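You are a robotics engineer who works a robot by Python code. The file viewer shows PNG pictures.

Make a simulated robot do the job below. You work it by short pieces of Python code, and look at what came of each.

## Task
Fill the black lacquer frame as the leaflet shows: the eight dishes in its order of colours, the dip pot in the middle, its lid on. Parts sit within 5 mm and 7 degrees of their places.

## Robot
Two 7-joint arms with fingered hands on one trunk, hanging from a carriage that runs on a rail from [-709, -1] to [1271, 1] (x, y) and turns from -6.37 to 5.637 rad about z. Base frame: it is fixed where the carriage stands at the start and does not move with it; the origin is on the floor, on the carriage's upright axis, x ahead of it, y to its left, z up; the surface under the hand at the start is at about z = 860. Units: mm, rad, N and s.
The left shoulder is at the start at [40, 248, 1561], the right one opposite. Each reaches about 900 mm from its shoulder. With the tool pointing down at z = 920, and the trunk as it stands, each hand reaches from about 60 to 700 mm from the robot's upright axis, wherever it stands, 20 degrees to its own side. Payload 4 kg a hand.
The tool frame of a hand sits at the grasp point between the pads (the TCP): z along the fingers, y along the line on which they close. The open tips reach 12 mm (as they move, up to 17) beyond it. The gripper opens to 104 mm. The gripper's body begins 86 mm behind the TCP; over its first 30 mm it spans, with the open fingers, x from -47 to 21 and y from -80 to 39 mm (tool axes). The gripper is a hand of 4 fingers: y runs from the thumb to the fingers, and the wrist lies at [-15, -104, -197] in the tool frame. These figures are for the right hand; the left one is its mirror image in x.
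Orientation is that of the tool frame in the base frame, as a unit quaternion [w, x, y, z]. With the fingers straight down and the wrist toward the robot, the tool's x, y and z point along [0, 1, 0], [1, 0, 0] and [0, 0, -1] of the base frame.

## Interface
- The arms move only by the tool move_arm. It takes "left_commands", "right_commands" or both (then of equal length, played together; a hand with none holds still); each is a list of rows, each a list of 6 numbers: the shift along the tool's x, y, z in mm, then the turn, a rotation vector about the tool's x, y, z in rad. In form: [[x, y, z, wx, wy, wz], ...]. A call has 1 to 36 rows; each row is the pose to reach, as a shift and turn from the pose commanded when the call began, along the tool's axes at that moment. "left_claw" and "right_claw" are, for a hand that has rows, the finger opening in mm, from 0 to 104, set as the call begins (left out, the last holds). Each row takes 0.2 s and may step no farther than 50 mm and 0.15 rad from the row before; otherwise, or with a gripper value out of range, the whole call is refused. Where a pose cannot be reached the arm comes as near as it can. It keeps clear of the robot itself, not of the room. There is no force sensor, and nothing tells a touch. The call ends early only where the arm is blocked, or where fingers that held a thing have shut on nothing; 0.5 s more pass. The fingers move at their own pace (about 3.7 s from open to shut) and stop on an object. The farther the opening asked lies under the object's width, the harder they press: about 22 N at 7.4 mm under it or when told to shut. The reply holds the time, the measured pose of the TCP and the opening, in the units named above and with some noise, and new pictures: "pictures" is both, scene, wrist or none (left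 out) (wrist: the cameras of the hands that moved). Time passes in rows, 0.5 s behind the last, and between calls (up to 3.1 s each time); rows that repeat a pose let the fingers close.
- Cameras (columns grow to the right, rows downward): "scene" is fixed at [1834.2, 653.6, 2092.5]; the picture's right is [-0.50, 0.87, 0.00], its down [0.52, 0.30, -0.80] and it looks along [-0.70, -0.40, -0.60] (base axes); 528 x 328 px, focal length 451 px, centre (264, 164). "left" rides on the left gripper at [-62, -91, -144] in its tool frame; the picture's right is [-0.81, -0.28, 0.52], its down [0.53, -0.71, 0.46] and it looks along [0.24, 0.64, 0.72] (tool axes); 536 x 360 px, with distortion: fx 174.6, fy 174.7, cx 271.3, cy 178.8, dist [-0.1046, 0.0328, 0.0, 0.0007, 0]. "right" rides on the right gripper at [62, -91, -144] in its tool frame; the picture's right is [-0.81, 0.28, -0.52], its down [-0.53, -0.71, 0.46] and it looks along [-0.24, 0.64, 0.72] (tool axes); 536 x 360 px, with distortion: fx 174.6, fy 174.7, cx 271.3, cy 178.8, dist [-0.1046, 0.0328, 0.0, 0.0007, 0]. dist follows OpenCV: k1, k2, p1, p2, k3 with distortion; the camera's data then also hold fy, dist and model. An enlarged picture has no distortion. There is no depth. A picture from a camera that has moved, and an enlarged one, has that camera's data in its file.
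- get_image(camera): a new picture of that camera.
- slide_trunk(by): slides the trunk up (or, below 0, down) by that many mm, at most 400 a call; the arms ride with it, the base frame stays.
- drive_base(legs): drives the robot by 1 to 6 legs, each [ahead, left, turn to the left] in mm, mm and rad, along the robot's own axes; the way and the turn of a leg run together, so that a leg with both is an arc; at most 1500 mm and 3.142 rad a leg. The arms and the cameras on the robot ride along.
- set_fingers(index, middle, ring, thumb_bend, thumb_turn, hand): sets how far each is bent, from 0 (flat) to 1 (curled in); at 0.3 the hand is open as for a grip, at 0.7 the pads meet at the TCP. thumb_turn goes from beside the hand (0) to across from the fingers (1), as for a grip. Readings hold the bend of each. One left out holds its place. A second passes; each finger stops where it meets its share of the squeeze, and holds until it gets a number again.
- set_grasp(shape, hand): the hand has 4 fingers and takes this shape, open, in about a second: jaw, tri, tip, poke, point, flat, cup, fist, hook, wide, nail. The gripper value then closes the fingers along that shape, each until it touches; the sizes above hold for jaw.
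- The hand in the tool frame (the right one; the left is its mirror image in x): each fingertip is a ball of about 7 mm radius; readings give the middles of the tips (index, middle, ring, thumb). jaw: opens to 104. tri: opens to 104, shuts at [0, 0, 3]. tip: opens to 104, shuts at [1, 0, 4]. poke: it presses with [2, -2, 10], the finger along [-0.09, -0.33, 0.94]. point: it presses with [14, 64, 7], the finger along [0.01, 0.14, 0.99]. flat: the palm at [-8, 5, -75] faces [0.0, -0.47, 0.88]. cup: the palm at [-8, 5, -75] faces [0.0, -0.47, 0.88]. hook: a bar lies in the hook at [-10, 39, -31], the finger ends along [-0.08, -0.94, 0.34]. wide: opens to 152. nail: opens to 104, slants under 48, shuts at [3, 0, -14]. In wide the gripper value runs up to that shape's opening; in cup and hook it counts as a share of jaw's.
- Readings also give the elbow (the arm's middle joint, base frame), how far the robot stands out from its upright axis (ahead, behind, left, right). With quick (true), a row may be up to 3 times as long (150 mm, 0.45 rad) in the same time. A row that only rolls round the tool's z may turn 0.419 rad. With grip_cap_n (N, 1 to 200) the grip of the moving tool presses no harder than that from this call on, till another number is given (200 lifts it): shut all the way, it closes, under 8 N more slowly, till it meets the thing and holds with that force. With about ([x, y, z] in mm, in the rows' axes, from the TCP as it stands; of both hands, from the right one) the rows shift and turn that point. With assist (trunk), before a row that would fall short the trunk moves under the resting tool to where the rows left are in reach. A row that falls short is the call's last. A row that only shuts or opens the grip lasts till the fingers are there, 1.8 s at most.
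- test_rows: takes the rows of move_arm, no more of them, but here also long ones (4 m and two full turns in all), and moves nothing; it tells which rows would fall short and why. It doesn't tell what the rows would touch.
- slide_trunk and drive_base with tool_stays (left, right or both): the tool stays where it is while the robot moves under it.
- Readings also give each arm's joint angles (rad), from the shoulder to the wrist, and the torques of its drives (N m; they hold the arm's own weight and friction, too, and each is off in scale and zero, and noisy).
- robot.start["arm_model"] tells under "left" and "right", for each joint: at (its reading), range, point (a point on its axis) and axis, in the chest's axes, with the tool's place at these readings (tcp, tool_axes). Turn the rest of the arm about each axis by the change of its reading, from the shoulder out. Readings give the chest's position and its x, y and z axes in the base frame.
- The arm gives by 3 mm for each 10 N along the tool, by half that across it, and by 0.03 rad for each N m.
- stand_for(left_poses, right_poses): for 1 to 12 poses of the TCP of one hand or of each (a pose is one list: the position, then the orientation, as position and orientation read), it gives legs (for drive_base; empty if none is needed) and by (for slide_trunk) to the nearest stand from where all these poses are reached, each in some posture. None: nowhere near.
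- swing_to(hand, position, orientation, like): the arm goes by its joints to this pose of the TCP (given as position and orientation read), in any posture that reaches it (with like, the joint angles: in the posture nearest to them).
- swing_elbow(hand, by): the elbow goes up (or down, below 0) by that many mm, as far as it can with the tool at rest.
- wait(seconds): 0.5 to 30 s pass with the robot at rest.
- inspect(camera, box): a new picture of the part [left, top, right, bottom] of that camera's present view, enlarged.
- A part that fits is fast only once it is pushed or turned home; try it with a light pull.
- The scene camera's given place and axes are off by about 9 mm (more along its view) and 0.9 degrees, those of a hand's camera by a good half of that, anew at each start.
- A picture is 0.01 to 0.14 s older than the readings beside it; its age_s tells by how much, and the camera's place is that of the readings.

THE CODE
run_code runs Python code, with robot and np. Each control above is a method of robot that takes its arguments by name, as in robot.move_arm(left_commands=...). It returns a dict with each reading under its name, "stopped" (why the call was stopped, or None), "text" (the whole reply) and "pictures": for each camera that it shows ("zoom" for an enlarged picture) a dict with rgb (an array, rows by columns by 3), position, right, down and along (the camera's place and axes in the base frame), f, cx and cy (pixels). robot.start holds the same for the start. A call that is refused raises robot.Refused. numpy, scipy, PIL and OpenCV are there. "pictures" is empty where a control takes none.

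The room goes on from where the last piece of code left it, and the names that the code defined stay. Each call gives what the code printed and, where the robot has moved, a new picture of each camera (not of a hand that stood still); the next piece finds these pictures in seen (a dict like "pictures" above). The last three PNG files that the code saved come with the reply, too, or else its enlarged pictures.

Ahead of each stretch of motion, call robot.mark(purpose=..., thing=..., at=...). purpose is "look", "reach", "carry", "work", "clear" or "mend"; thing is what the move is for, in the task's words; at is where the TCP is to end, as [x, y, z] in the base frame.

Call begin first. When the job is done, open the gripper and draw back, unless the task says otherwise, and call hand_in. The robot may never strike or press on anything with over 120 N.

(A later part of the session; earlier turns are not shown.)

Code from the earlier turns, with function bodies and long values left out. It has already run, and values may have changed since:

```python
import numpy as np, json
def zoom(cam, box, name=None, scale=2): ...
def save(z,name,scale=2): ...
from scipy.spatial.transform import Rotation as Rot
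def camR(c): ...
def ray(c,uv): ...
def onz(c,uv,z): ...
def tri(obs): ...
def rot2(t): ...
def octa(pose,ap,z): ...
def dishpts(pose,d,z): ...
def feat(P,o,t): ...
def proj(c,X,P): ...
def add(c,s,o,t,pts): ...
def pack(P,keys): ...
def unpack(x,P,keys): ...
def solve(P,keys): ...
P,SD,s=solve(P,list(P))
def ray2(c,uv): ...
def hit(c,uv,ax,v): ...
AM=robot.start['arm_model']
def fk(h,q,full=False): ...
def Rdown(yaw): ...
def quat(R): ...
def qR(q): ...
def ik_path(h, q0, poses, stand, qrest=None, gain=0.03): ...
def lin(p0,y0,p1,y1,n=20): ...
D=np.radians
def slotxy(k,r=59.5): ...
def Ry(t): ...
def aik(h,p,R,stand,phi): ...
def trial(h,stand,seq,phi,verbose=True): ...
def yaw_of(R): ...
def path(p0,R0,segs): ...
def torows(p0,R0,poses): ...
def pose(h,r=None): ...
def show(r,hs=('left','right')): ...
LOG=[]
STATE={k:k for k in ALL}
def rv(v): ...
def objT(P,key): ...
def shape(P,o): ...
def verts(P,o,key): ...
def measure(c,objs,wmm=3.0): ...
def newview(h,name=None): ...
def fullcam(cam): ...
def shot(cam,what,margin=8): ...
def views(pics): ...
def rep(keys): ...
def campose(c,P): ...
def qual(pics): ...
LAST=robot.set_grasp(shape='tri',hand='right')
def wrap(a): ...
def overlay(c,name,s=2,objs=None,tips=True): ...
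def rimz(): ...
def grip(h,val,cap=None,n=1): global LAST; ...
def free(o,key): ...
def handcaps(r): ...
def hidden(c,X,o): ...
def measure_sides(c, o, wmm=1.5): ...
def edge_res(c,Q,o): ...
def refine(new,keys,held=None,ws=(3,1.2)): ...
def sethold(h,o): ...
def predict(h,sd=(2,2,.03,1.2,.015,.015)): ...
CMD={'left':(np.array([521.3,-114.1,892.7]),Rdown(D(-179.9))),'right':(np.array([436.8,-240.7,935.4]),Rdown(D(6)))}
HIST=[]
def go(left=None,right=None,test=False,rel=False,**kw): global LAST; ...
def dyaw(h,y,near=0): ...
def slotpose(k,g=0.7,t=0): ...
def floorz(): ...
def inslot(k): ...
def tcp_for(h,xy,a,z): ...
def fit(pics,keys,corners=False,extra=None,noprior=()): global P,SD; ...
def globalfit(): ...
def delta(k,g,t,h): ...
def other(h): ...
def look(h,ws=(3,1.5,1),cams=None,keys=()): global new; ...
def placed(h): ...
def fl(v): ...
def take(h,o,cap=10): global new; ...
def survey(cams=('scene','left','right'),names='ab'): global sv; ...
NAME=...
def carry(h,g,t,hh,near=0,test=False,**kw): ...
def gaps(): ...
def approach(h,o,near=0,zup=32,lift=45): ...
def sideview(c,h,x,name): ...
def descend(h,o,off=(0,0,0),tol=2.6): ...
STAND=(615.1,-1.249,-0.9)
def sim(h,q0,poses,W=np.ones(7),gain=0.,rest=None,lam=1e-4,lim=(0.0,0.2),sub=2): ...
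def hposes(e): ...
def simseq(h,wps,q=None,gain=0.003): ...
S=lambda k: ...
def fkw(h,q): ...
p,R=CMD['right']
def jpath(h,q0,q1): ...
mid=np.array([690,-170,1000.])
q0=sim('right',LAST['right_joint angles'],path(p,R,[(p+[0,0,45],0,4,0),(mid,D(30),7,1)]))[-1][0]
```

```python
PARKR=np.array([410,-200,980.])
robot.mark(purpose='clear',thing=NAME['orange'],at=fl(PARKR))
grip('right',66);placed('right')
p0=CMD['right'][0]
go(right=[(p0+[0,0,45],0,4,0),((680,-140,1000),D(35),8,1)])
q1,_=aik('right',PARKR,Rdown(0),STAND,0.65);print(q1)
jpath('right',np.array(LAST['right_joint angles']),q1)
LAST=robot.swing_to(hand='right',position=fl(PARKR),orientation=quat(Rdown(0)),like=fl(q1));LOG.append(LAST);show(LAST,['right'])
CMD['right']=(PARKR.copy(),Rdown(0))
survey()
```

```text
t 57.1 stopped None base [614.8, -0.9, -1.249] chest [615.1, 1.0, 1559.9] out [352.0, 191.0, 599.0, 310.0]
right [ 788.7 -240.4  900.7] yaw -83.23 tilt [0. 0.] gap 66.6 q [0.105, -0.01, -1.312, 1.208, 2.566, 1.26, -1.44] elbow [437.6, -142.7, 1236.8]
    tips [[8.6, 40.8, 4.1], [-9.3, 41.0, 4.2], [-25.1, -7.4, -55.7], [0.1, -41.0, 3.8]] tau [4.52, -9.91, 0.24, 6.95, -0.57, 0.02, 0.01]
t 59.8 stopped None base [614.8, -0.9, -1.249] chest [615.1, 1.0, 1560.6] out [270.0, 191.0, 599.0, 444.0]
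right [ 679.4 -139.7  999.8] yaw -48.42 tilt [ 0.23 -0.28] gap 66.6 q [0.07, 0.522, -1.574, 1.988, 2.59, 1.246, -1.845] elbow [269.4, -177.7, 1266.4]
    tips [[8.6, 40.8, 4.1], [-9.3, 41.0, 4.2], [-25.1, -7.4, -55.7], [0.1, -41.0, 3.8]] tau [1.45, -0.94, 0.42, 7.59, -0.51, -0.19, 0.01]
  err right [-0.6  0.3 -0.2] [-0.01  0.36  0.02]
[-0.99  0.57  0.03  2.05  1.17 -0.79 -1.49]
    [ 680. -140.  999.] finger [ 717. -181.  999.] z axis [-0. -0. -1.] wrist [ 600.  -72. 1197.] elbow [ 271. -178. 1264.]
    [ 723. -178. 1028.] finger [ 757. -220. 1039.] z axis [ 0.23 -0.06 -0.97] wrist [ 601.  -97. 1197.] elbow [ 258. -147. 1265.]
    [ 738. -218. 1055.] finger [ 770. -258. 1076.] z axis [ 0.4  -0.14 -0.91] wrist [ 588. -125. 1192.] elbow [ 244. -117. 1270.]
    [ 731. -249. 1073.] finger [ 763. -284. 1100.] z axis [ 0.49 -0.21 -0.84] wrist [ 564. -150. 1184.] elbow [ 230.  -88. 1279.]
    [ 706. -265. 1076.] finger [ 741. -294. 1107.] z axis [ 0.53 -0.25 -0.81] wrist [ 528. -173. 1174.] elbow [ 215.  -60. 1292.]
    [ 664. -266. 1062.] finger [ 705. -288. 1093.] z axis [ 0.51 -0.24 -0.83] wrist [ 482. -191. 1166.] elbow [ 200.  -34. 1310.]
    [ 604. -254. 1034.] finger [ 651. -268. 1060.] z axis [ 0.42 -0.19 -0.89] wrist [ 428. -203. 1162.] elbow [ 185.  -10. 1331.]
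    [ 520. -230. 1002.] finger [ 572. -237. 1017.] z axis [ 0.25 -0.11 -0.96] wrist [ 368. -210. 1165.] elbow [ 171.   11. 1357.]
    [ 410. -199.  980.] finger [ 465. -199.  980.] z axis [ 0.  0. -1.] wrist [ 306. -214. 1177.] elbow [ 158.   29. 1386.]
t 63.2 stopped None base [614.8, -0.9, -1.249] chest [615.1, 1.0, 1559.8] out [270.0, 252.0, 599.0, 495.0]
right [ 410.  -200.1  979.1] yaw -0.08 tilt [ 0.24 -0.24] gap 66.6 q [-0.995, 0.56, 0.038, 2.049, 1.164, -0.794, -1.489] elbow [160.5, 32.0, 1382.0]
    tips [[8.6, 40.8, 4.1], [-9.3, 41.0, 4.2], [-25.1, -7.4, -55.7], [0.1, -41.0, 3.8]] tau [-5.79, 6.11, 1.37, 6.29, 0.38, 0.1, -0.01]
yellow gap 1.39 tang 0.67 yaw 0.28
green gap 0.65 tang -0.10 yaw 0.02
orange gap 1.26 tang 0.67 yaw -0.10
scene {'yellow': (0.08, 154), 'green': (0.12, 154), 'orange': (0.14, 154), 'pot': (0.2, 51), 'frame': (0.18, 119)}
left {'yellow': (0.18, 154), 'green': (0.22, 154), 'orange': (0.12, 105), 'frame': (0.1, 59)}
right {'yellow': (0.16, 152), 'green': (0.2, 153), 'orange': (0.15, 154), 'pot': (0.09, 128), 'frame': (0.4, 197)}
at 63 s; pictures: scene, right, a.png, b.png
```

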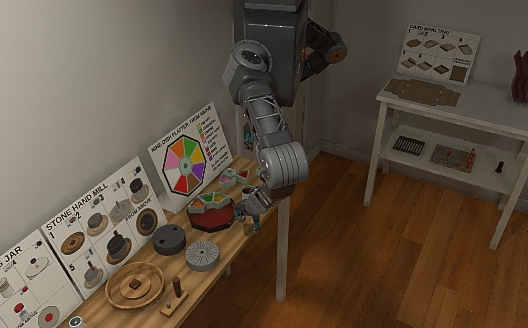

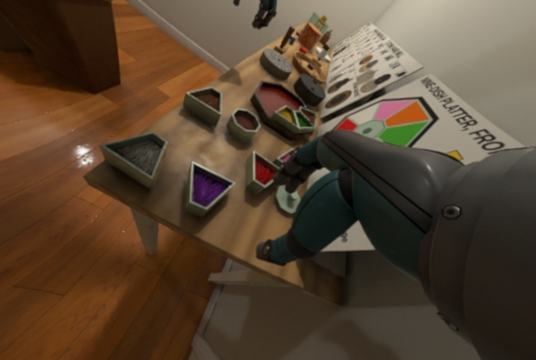

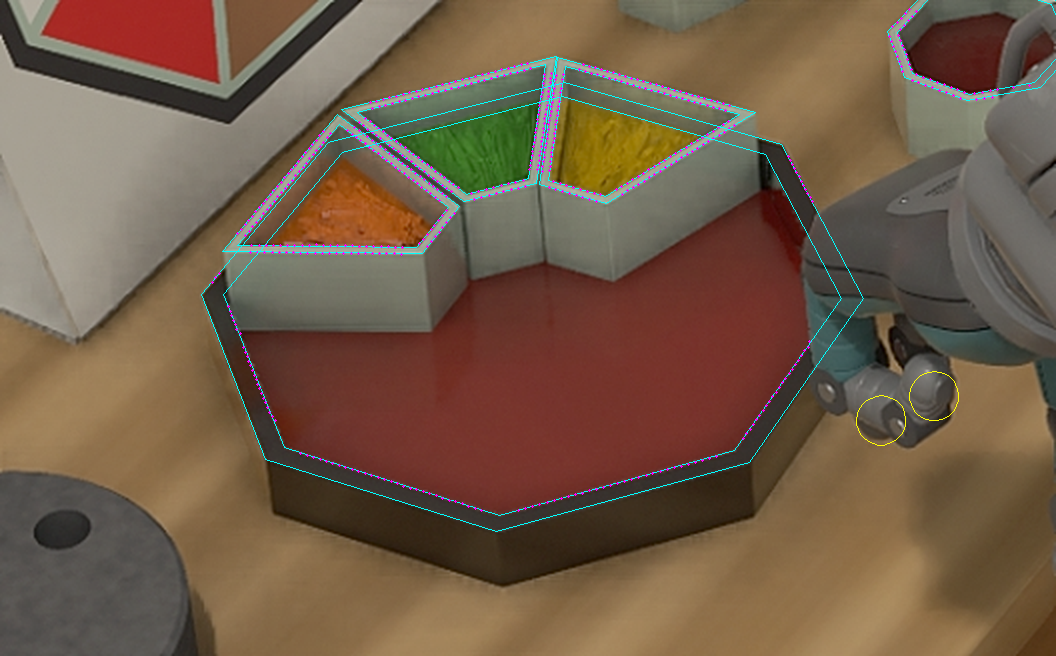

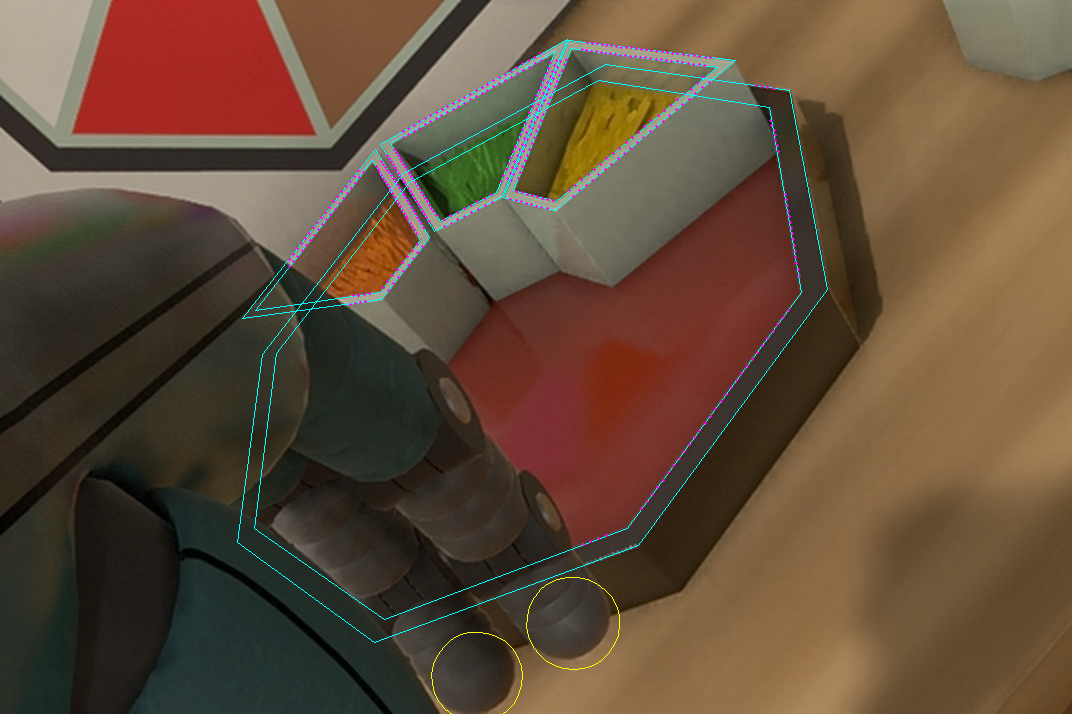

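```python
off=np.array([0.5,-6.5,0]);T=np.r_[P['pink'][:2],rimz()-2.7]+off
robot.mark(purpose='reach',thing=NAME['pink'],at=fl(T))
go(left=[(T+[0,0,30],dyaw('left',P['pink'][2]),14,0)])
new=[shot('left',['pink','red'],15),shot('right',['pink','red',pose('left')[0]],10)]
refine(new,[]);qual(new);rep(views(new))
def tipsvs(h,objs):
    p,R=pose(h);v=P[newview(h)];cp=fullcam(h)['position'];p2=cp+v[:3]+rv(v[3:]/1000)@(p-cp);print('TCP by vision',p2,'minus command',p2-CMD[h][0])
    for o in objs: print(o,((verts(P,o,STATE[o])[0]-p2)@R)[:,:2].tolist() and np.round(((verts(P,o,STATE[o])[0]-p2)@R)[:,:2],1).tolist())
tipsvs('left',['pink','red'])
overlay(new[0],'a.png');overlay(new[1],'b.png')
```

```text
t 66.5 stopped None base [614.8, -0.9, -1.249] chest [615.1, 1.0, 1560.4] out [352.0, 252.0, 359.0, 496.0]
left [ 599.2 -249.6  922.4] yaw 178.87 tilt [-0.33 -0.16] gap 67.8 q [0.822, 0.187, -2.018, 1.375, 1.311, -0.401, -0.707] elbow [970.1, -164.9, 1327.2]
    tips [[-8.9, 40.0, 4.0], [8.8, 41.4, 4.0], [25.0, -6.6, -55.1], [-0.1, -41.1, 3.2]] tau [11.15, -3.1, 5.63, 4.3, 0.11, 0.51, 0.01]
  err left [ 0.73 -1.69  0.36] [ 0.17  0.32 -0.03]
left {'pink': (0.12, 123), 'red': (0.14, 154), 'pot': (0.08, 64), 'lid': (0.75, 39)}
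right {'pink': (0.22, 51), 'red': (0.12, 118), 'purple': (0.5, 20), 'lid': (0.43, 21)}
v26left [ 0.16 -0.11  0.15 -0.11 -0.81 -0.72] +- [0.28 0.38 0.29 1.64 1.57 1.03] 
v26right [-0.88 -0.37 -0.56 -0.99  1.62  0.07] +- [0.41 0.41 0.61 1.53 1.62 0.92] 
TCP by vision [ 599.43 -249.65  922.48] minus command [ 0.95 -1.75  0.44]
pink [[4.0, -27.7], [-20.3, -27.6], [-44.3, 30.6], [28.0, 30.5]]
red [[-65.9, 107.4], [-41.7, 106.9], [-18.7, 48.3], [-91.1, 49.6]]
at 66 s; pictures: scene, left, a.png, b.png
```

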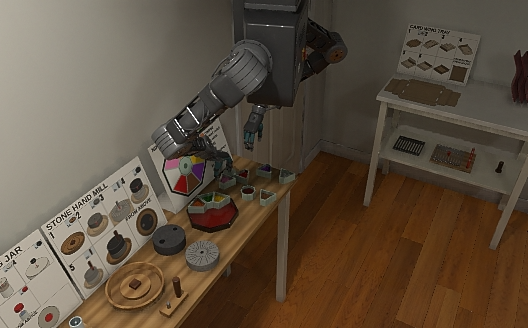

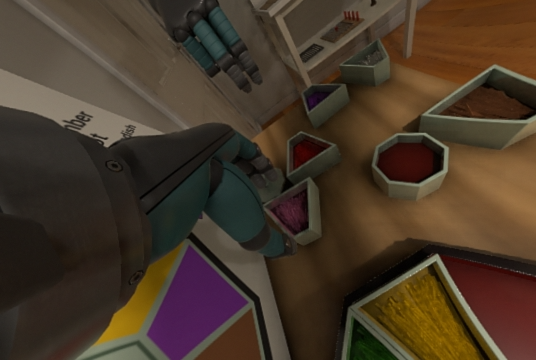

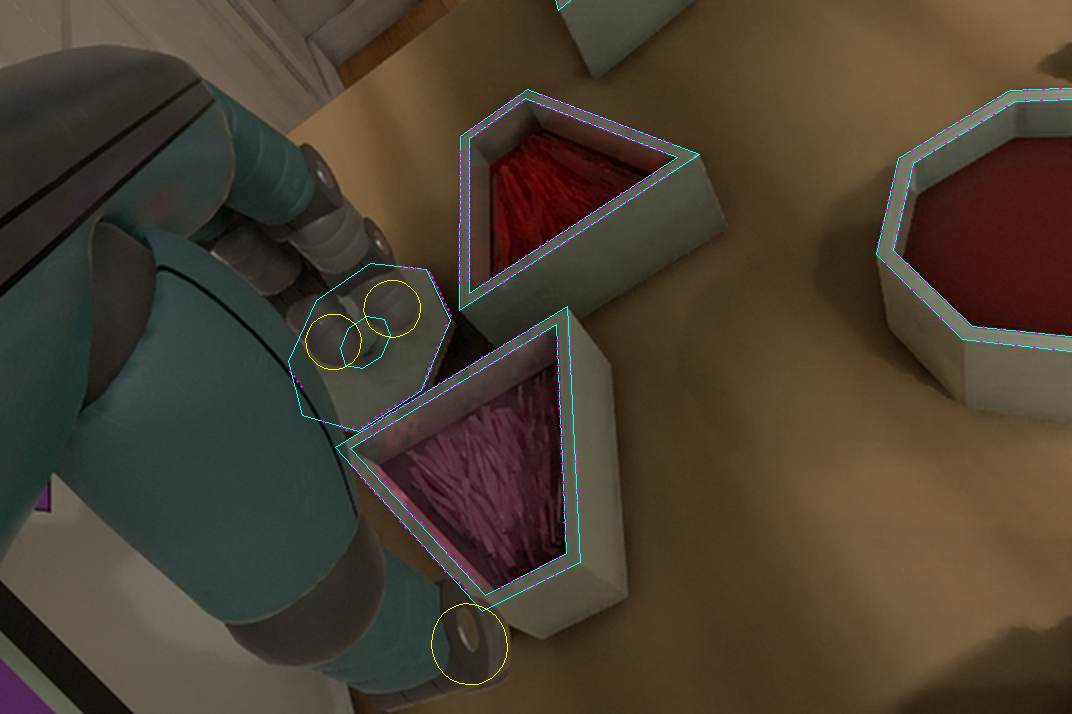

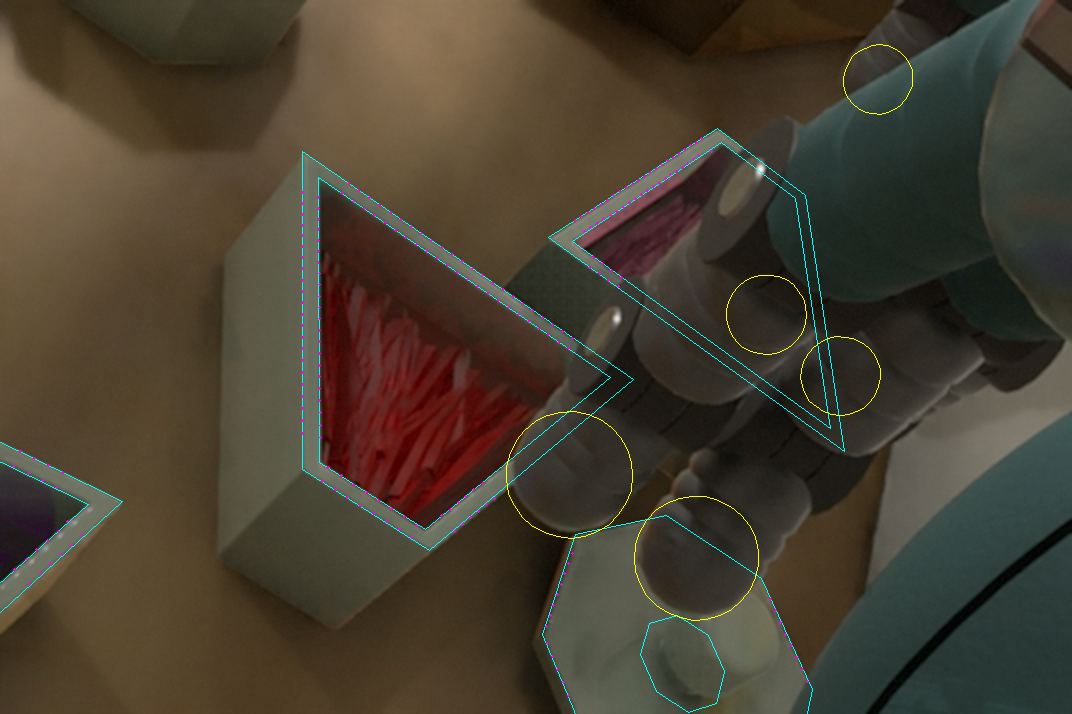

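```python
descend('left','pink',(0.8,-5.5,0))
take('left','pink')
assert 48<LAST['left_finger_gap']<57
carry('left',6,7.5,22,near=140)
look('left',(4,1.5,1));gaps()
```

```text
t 67.8 stopped None base [614.8, -0.9, -1.249] chest [615.1, 1.0, 1560.3] out [342.0, 252.0, 349.0, 496.0]
left [ 598.9 -247.   890.6] yaw 179.03 tilt [-0.33 -0.16] gap 67.8 q [0.757, 0.148, -2.009, 1.246, 1.424, -0.375, -0.873] elbow [952.1, -156.5, 1314.2]
    tips [[-8.9, 40.0, 4.0], [8.8, 41.4, 4.0], [25.0, -6.6, -55.1], [-0.1, -41.1, 3.2]] tau [10.68, -4.49, 5.34, 4.04, 0.2, 0.45, 0.0]
  err left [ 0.13 -0.09 -1.44] [0.17 0.32 0.13]
t 69.4 stopped None base [614.8, -0.9, -1.249] chest [615.1, 1.0, 1560.3] out [342.0, 252.0, 349.0, 496.0]
left [ 599.1 -247.   890.4] yaw 179.03 tilt [-0.33 -0.16] gap 53.0 q [0.757, 0.15, -2.009, 1.246, 1.424, -0.375, -0.873] elbow [952.1, -156.5, 1314.2]
    tips [[-7.6, 34.4, 4.3], [9.3, 33.4, 3.9], [26.1, -6.4, -61.0], [-0.2, -35.0, 3.4]] tau [10.79, -4.78, 5.23, 4.33, 0.24, 0.43, -0.05]
left {'pink': (0.19, 161), 'red': (0.14, 88), 'pot': (0.31, 20), 'lid': (1.71, 10)}
shift [ 1.54 -0.15  0.01 -0.03 -0.    0.  ]
in hand [-5.37 -0.49 28.95] dyaw 0.31 tilt [-0.28  0.11]
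turn 142.25298349649972 21 [ 832.54 -205.    920.31]
t 75.4 stopped None base [614.8, -0.9, -1.249] chest [614.8, -0.4, 1559.5] out [320.0, 252.0, 413.0, 496.0]
left [ 832.4 -204.6  919.4] yaw -38.92 tilt [ 0.15 -0.05] gap 52.7 q [-0.361, 0.34, -0.764, 1.735, -0.705, -1.21, 1.639] elbow [920.6, 153.4, 1258.8]
    tips [[-9.3, 32.1, 3.6], [9.3, 33.4, 3.9], [24.7, -4.6, -66.0], [-0.8, -35.2, 2.5]] tau [1.18, -0.89, 0.12, 7.76, -0.77, 0.04, -0.03]
  err left [-0.14  0.4  -0.91] [ 0.05  0.15 -0.07]
pink_29 [ 827.97 -209.61   -0.66  889.47    0.02   -0.  ] +- [0.13 0.11 0.   0.09 0.   0.  ] yaw -38.01
v29left [-0.83 -0.05  1.1  -1.14  0.49  0.3 ] +- [0.25 0.22 0.12 1.26 1.42 0.74] 
v29right [-0.86 -0.42 -0.19 -0.75  2.44  0.66] +- [0.24 0.33 0.42 0.73 0.7  0.63] 
left {'yellow': (0.81, 8), 'green': (0.33, 56), 'orange': (0.35, 146), 'pink': (0.25, 124)}
left {'yellow': (0.42, 142), 'green': (0.14, 148), 'orange': (0.2, 147), 'pink': (0.19, 134), 'frame': (0.55, 81)}
scene {'yellow': (0.28, 148), 'green': (0.36, 62), 'orange': (0.31, 21), 'pink': (0.19, 120), 'pot': (0.29, 27), 'frame': (0.22, 135)}
right {'yellow': (0.15, 138), 'green': (0.17, 139), 'orange': (0.16, 146), 'pink': (0.24, 153), 'pot': (0.16, 113), 'frame': (0.32, 175)}
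pink gap 6.18 tang 6.41 yaw 0.52 above floor 20.11 tilt [0.89 0.61]
in hand [-6.65 -0.22 29.94] dyaw 0.91 tilt [ 1.07 -0.08]
gaps ['yellow|green 0.8 0.6', 'green|orange 2.2 2.2', 'orange|pink 4.4 5.1']
at 75 s; pictures: scene, left, a.png, b.png, c.png
```

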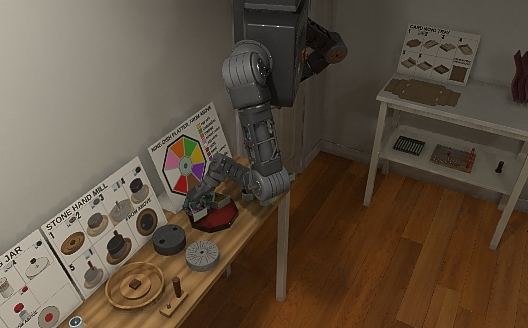

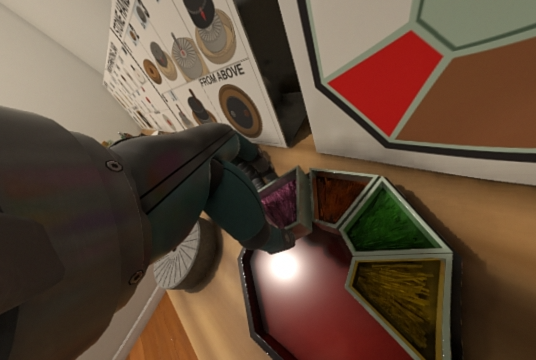

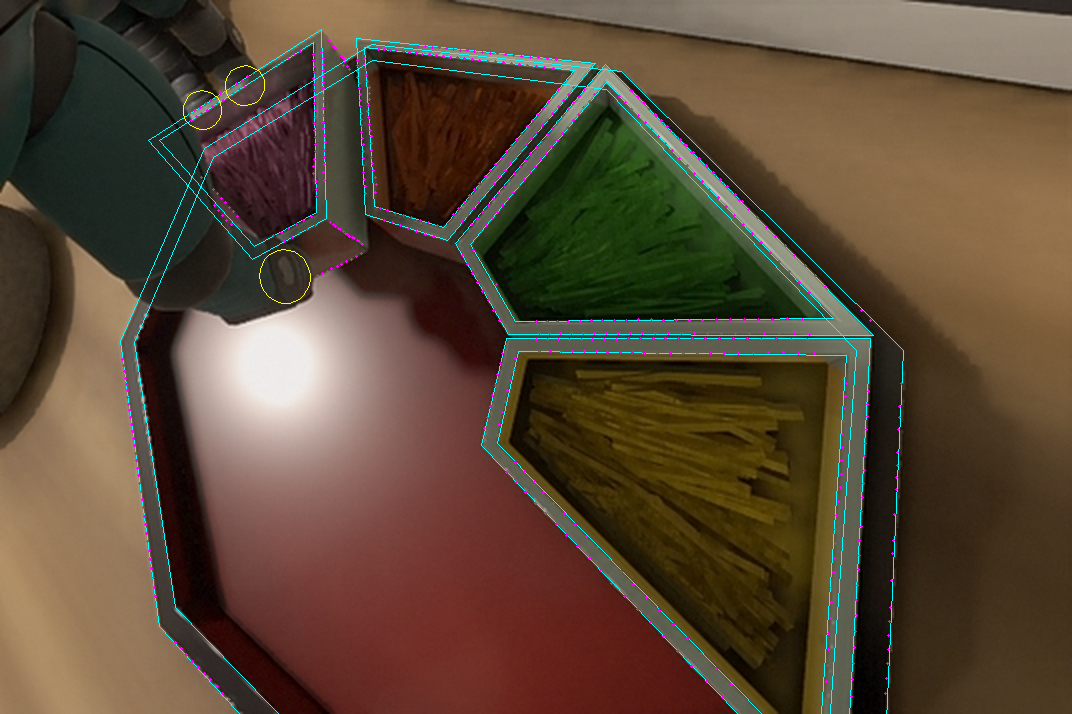

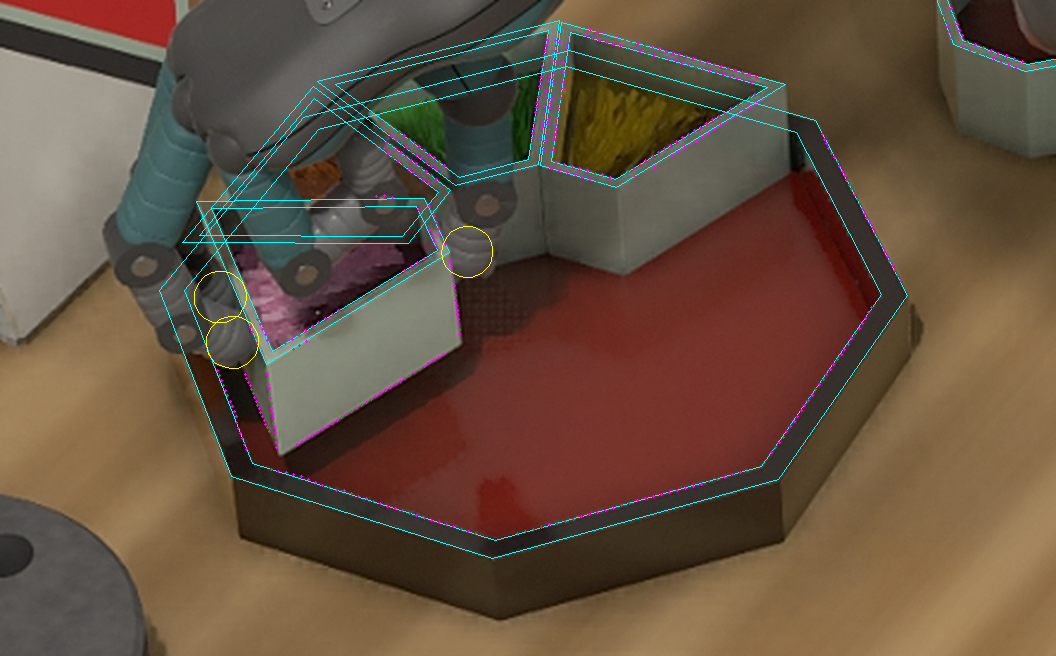

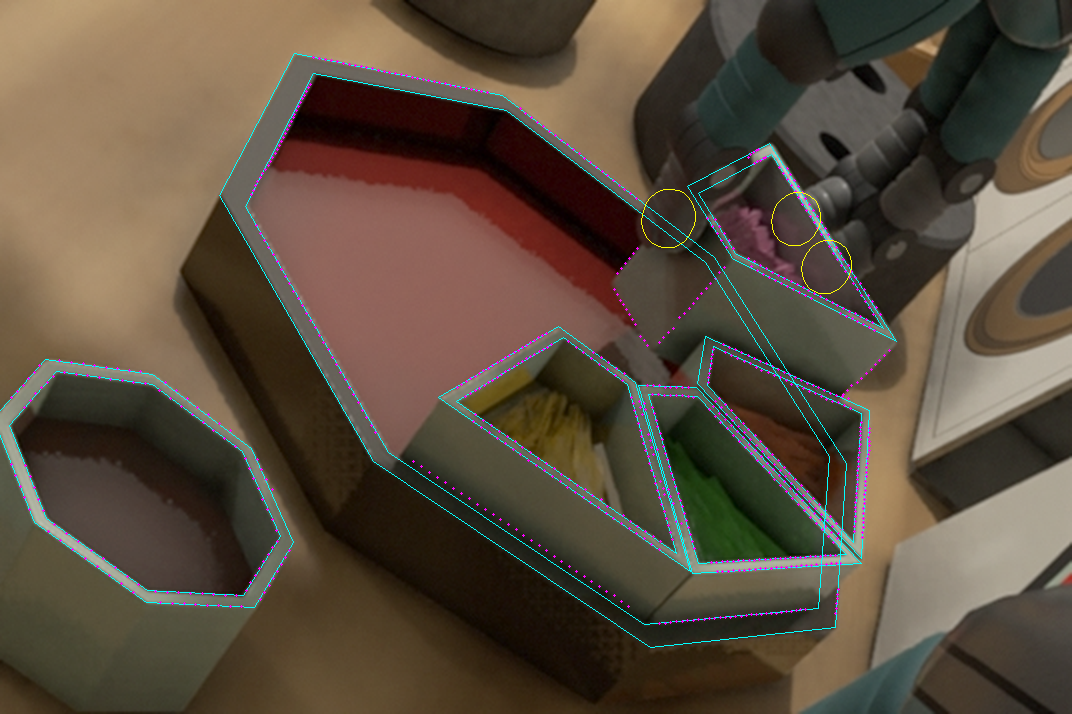

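```python
d1,dy=delta('pink',4,2.9,15);d2,_=delta('pink',0.7,0.3,0.0)
go(left=[(d1,dy*0.8,3,0),(d2,0,4,1.5)],rel=True)
look('left');gaps()
```

```text
t 76.9 stopped None base [614.8, -0.9, -1.249] chest [614.8, -0.4, 1559.6] out [328.0, 252.0, 406.0, 496.0]
left [ 833.7 -212.7  900.2] yaw -39.33 tilt [0.1  0.05] gap 52.2 q [-0.326, 0.312, -0.766, 1.646, -0.71, -1.162, 1.656] elbow [915.0, 142.1, 1253.2]
    tips [[-9.3, 32.1, 3.6], [9.3, 33.4, 3.9], [24.7, -4.6, -66.0], [-0.7, -35.1, 3.1]] tau [1.05, -0.79, 0.14, 6.81, -0.59, 0.01, -0.09]
  err left [ 0.68  0.5  -0.  ] [ 0.1   0.05 -0.06]
pink_30 [ 828.19 -217.91   -0.67  869.6     0.01    0.01] +- [0.16 0.16 0.   0.1  0.   0.  ] yaw -38.56
v30left [-0.32 -0.43 -0.6  -0.15  0.23 -0.83] +- [0.2  0.2  0.11 1.27 1.31 0.78] 
v30right [-0.96 -0.42  0.01 -0.75  2.76  0.89] +- [0.23 0.33 0.41 0.72 0.69 0.63] 
left {'green': (0.4, 66), 'orange': (0.33, 143), 'pink': (0.28, 102)}
left {'yellow': (0.42, 108), 'green': (0.19, 153), 'orange': (0.18, 144), 'pink': (0.17, 105), 'frame': (0.42, 68)}
scene {'yellow': (0.27, 144), 'green': (0.28, 49), 'orange': (0.27, 11), 'pink': (0.2, 115), 'pot': (0.35, 27), 'frame': (0.18, 125)}
right {'yellow': (0.14, 141), 'green': (0.17, 138), 'orange': (0.2, 151), 'pink': (0.2, 120), 'pot': (0.14, 128), 'frame': (0.36, 174)}
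pink gap 0.84 tang 0.06 yaw -0.03 above floor 0.24 tilt [-0.26  0.81]
in hand [-7.54 -0.9  30.59] dyaw 0.77 tilt [0.3  0.79]
gaps ['yellow|green 0.8 0.6', 'green|orange 2.2 2.2', 'orange|pink 0.8 0.9']
at 77 s; pictures: scene, left, a.png, b.png, c.png
```

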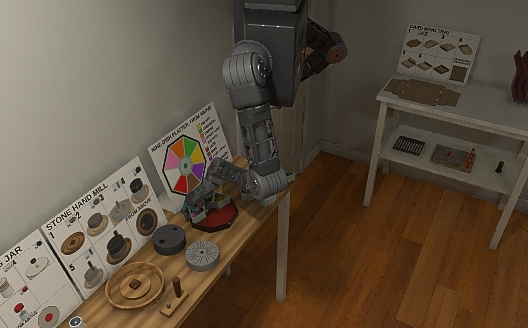

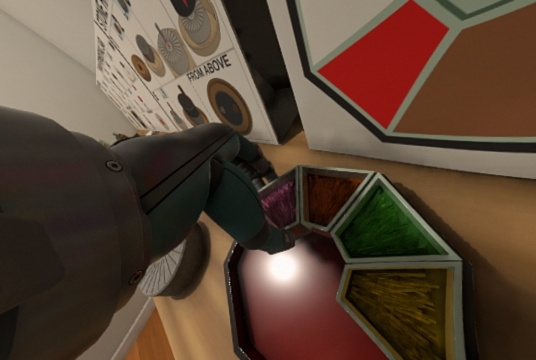

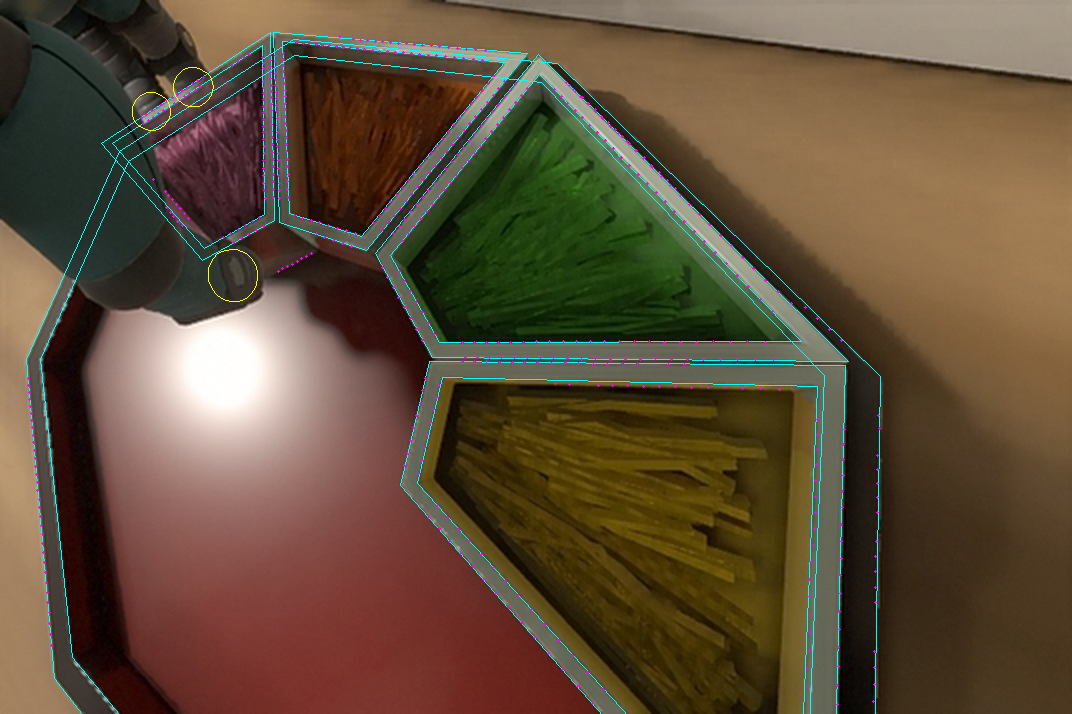

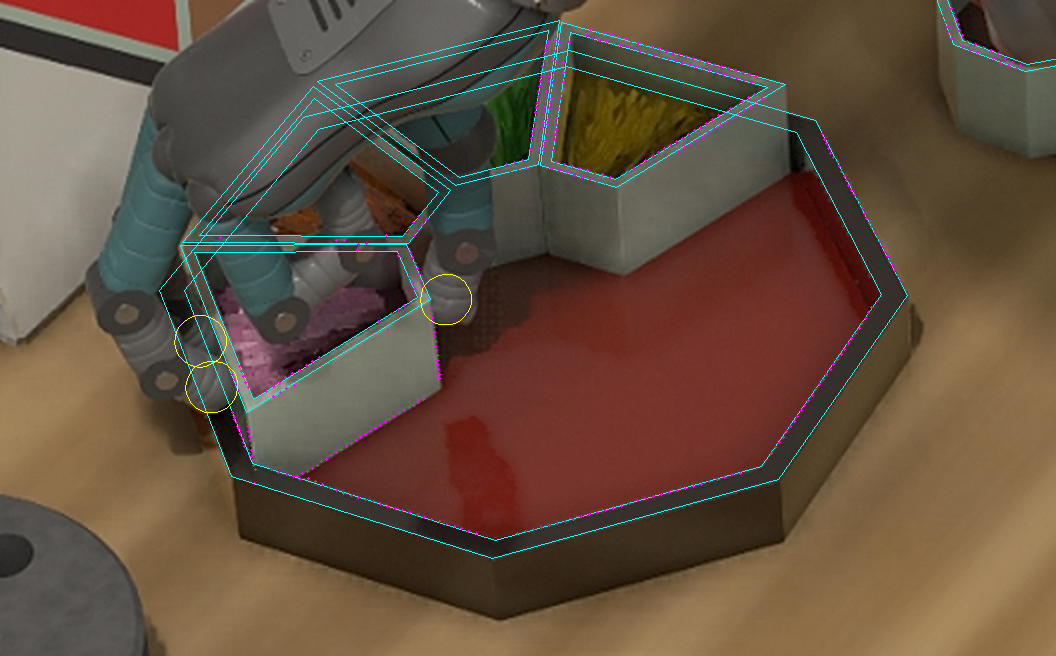

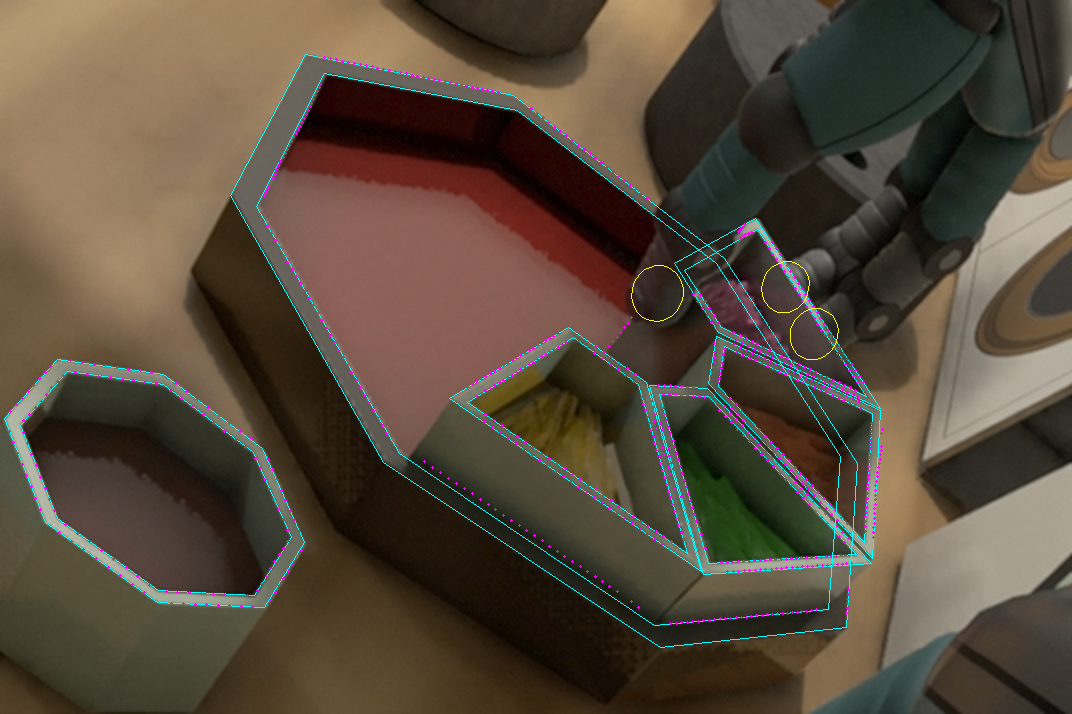

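```python
robot.mark(purpose='clear',thing=NAME['pink'],at=fl(CMD['left'][0]+[0,0,45]))
grip('left',67);placed('left')
robot.mark(purpose='reach',thing=NAME['white'],at=fl([*P['white'][:2],rimz()-2.7]))
go(left=approach('left','white',near=-140))
survey(('scene','right'));gaps()
new=[shot('left',['white','purple'],15)];refine(new,[]);qual(new);tipsvs('left',['white']);overlay(new[0],'c.png')
simseq('left',[('white slot',S('white'),189)])
```

```text
t 78.1 stopped None base [614.8, -0.9, -1.249] chest [614.8, -0.4, 1559.5] out [331.0, 252.0, 406.0, 496.0]
left [ 833.8 -212.7  900.2] yaw -39.33 tilt [0.1  0.05] gap 67.2 q [-0.326, 0.312, -0.764, 1.646, -0.71, -1.162, 1.656] elbow [915.0, 142.1, 1253.2]
    tips [[-8.8, 40.1, 4.8], [9.7, 40.8, 4.8], [24.8, -6.5, -55.9], [0.2, -41.2, 2.6]] tau [1.2, -0.48, 0.22, 6.68, -0.69, -0.02, -0.06]
t 83.4 stopped None base [614.8, -0.9, -1.249] chest [615.5, 0.4, 1560.5] out [269.0, 252.0, 316.0, 496.0]
left [439.3 -31.  924.9] yaw 177.08 tilt [-0.16  0.17] gap 67.0 q [0.316, 0.024, -1.979, 1.429, 0.321, -0.642, -0.051] elbow [871.1, -48.2, 1249.9]
    tips [[-8.8, 40.1, 4.8], [9.7, 40.8, 4.8], [24.8, -6.5, -55.9], [0.2, -41.2, 2.6]] tau [2.63, -8.49, 2.51, 6.93, 0.12, 0.71, -0.11]
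  err left [-0.2   0.76  0.86] [-0.16  0.17  0.05]
yellow gap 1.38 tang 0.65 yaw 0.25
green gap 0.66 tang -0.10 yaw 0.01
orange gap 1.23 tang 0.53 yaw -0.12
pink gap 0.79 tang 0.23 yaw -0.48
scene {'yellow': (0.1, 154), 'green': (0.14, 154), 'orange': (0.12, 154), 'pink': (0.12, 153), 'pot': (0.24, 55), 'frame': (0.21, 147)}
right {'yellow': (0.16, 152), 'green': (0.19, 152), 'orange': (0.18, 154), 'pink': (0.21, 154), 'pot': (0.2, 128), 'frame': (0.35, 176)}
gaps ['yellow|green 0.8 0.6', 'green|orange 2.1 2.0', 'orange|pink 1.2 1.0']
left {'white': (0.18, 94), 'purple': (0.15, 82)}
TCP by vision [440.52 -30.49 925.31] minus command [1.02 1.27 1.27]
white [[13.4, -28.2], [-10.9, -28.2], [-35.0, 29.9], [37.4, 30.0]]
white slot   366 [-0.46  0.01 -0.53  1.71 -0.83 -1.55  1.99] elbow [ 815.  153. 1257.] min y -45.0
at 83 s; pictures: scene, left, a.png, b.png, c.png
```

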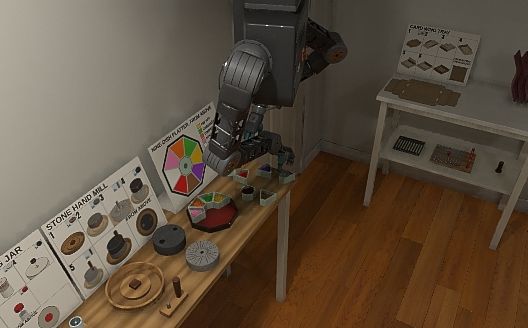

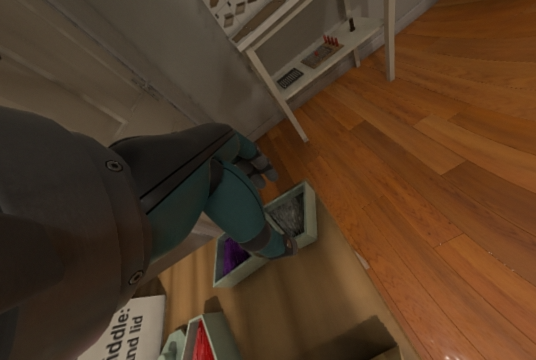

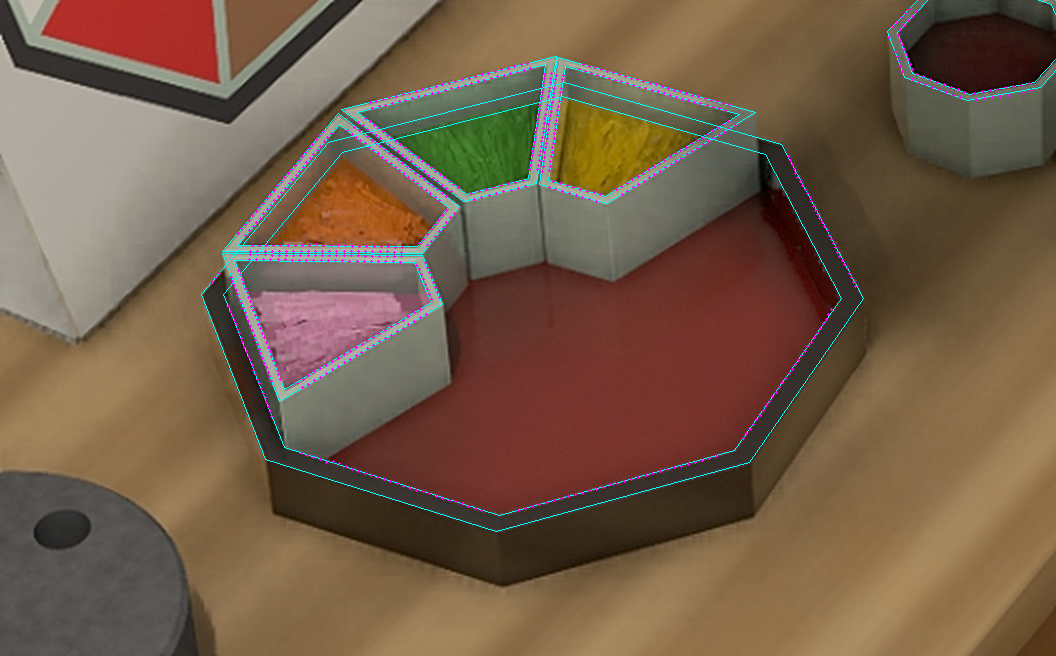

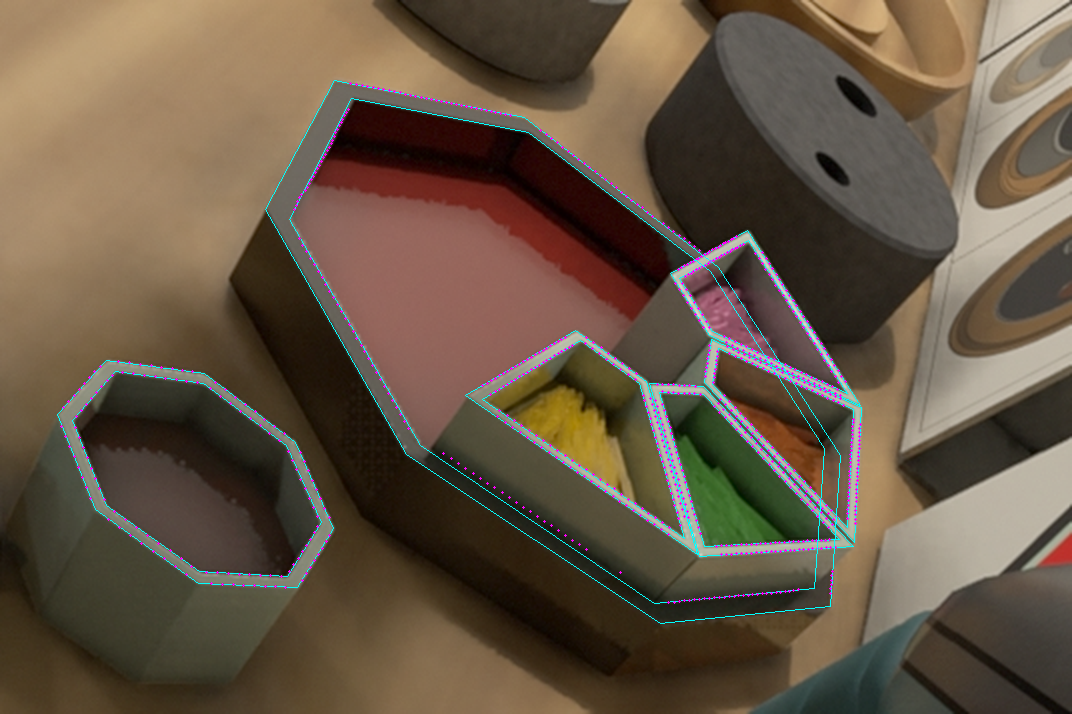

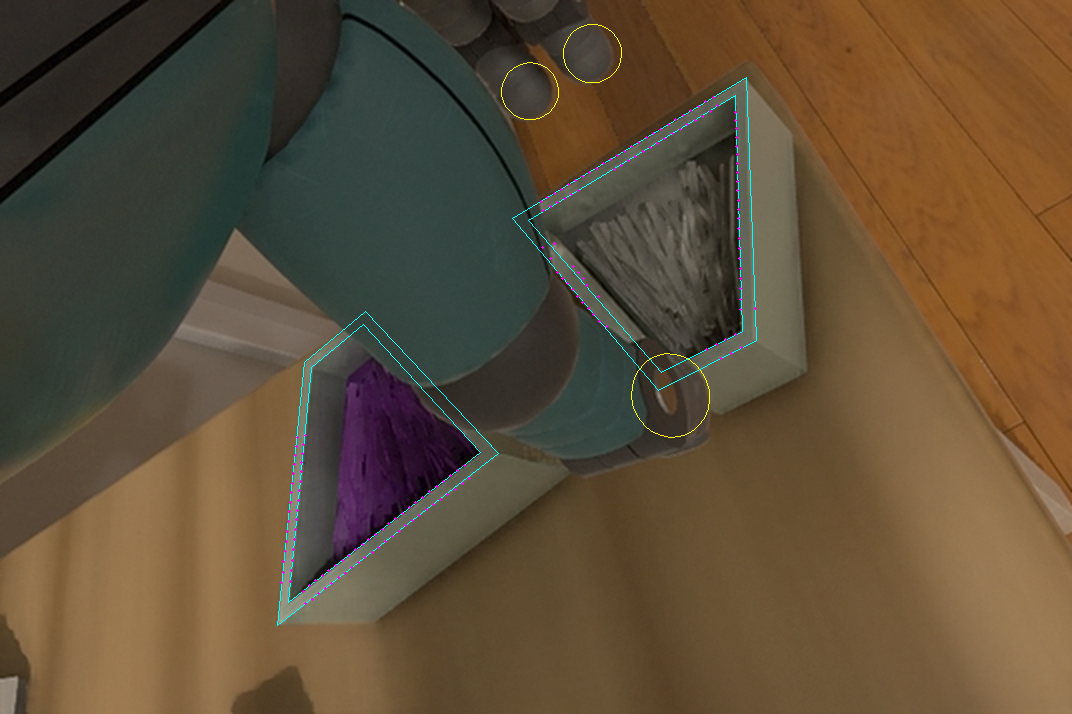

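```python
descend('left','white',(0,-0.5,-0.3))
take('left','white')
assert 48<LAST['left_finger_gap']<57
carry('left',6,8,22,near=189)
look('left',(4,1.5,1));gaps()
```

```text
t 84.7 stopped None base [614.8, -0.9, -1.249] chest [615.5, 0.3, 1560.5] out [269.0, 252.0, 314.0, 496.0]
left [438.7 -33.1 892.3] yaw 177.08 tilt [-0.16  0.17] gap 67.0 q [0.291, -0.01, -1.993, 1.292, 0.342, -0.546, -0.082] elbow [856.2, -46.6, 1243.1]
    tips [[-8.8, 40.1, 4.8], [9.7, 40.8, 4.8], [24.8, -6.5, -55.9], [0.2, -41.2, 2.6]] tau [1.43, -8.72, 2.41, 6.88, -0.02, 0.7, -0.07]
  err left [-0.8  -0.84  0.56] [-0.16  0.17  0.05]
t 86.3 stopped None base [614.8, -0.9, -1.249] chest [615.5, 0.3, 1560.5] out [270.0, 252.0, 314.0, 496.0]
left [438.9 -33.3 892.2] yaw 177.08 tilt [-0.16  0.17] gap 52.9 q [0.291, -0.01, -1.991, 1.292, 0.34, -0.546, -0.082] elbow [856.2, -46.6, 1243.1]
    tips [[-9.1, 34.0, 4.0], [9.4, 33.8, 3.8], [25.1, -6.6, -61.8], [-0.9, -33.8, 2.6]] tau [1.22, -8.61, 2.75, 6.84, 0.0, 0.73, -0.03]
left {'white': (0.15, 126), 'purple': (0.11, 52)}
shift [ 0.37 -0.43 -0.   -0.03 -0.    0.  ]
in hand [-1.25 -1.   30.73] dyaw -0.22 tilt [-0.09  0.12]
turn 189.6515277076494 27 [ 835.73 -164.85  922.09]
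34 rows: left hand would fall short: row 28 (row 28: joint 3 at its end (1 is at the shoulder); short by 9.0 mm and 3.211 rad; another posture of the arm reaches the last pose; with assist the robot looks for a place from which the rows are in reach)
Traceback (most recent call last):
  File "code41", line 5, in <module>
    carry('left',6,8,22,near=189)
    ~~~~~^^^^^^^^^^^^^^^^^^^^^^^^
  File "code26", line 9, in carry
    return go(**{h:[((p0[0],p0[1],top),0,5,0),((T[0],T[1],top),dy,n,1.5),(T,0,5,1.5)]},test=test,**kw)
  File "code21", line 79, in go
    raise RuntimeError('not in reach')
RuntimeError: not in reach
at 86 s; pictures: scene, left, c.png
```

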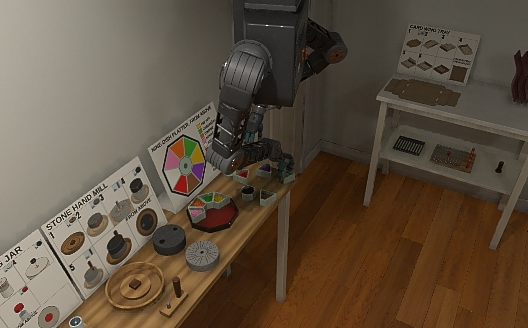

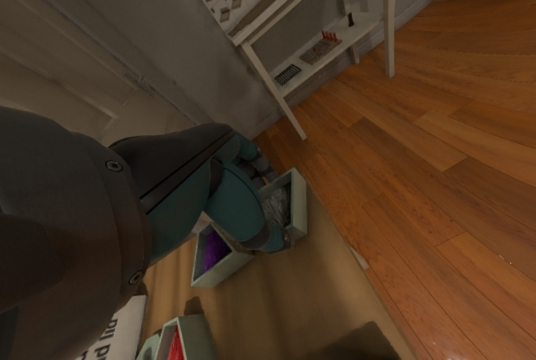

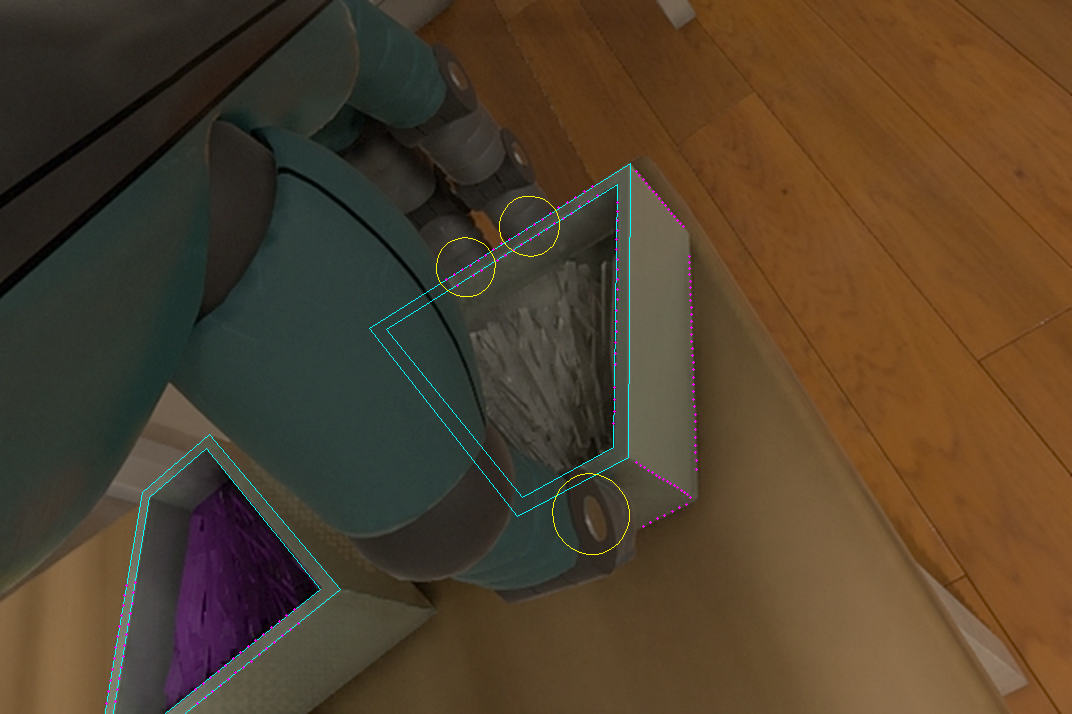

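```python
def torows(p0,R0,poses):
    rows=np.array([[*(R0.T@(p-p0)),*Rot.from_matrix(R0.T@R).as_rotvec()] for p,R in poses])
    if np.abs(rows[:,3:5]).max()<1e-6: rows[:,5]=np.unwrap(rows[:,5]);rows[:,3:5]=0
    return rows.tolist()
carry('left',6,8,22,near=189,test=True)
```

```text
turn 189.6515277076494 27 [ 835.73 -164.85  922.09]
34 rows: every row is in reach
at 86 s; pictures: scene
```

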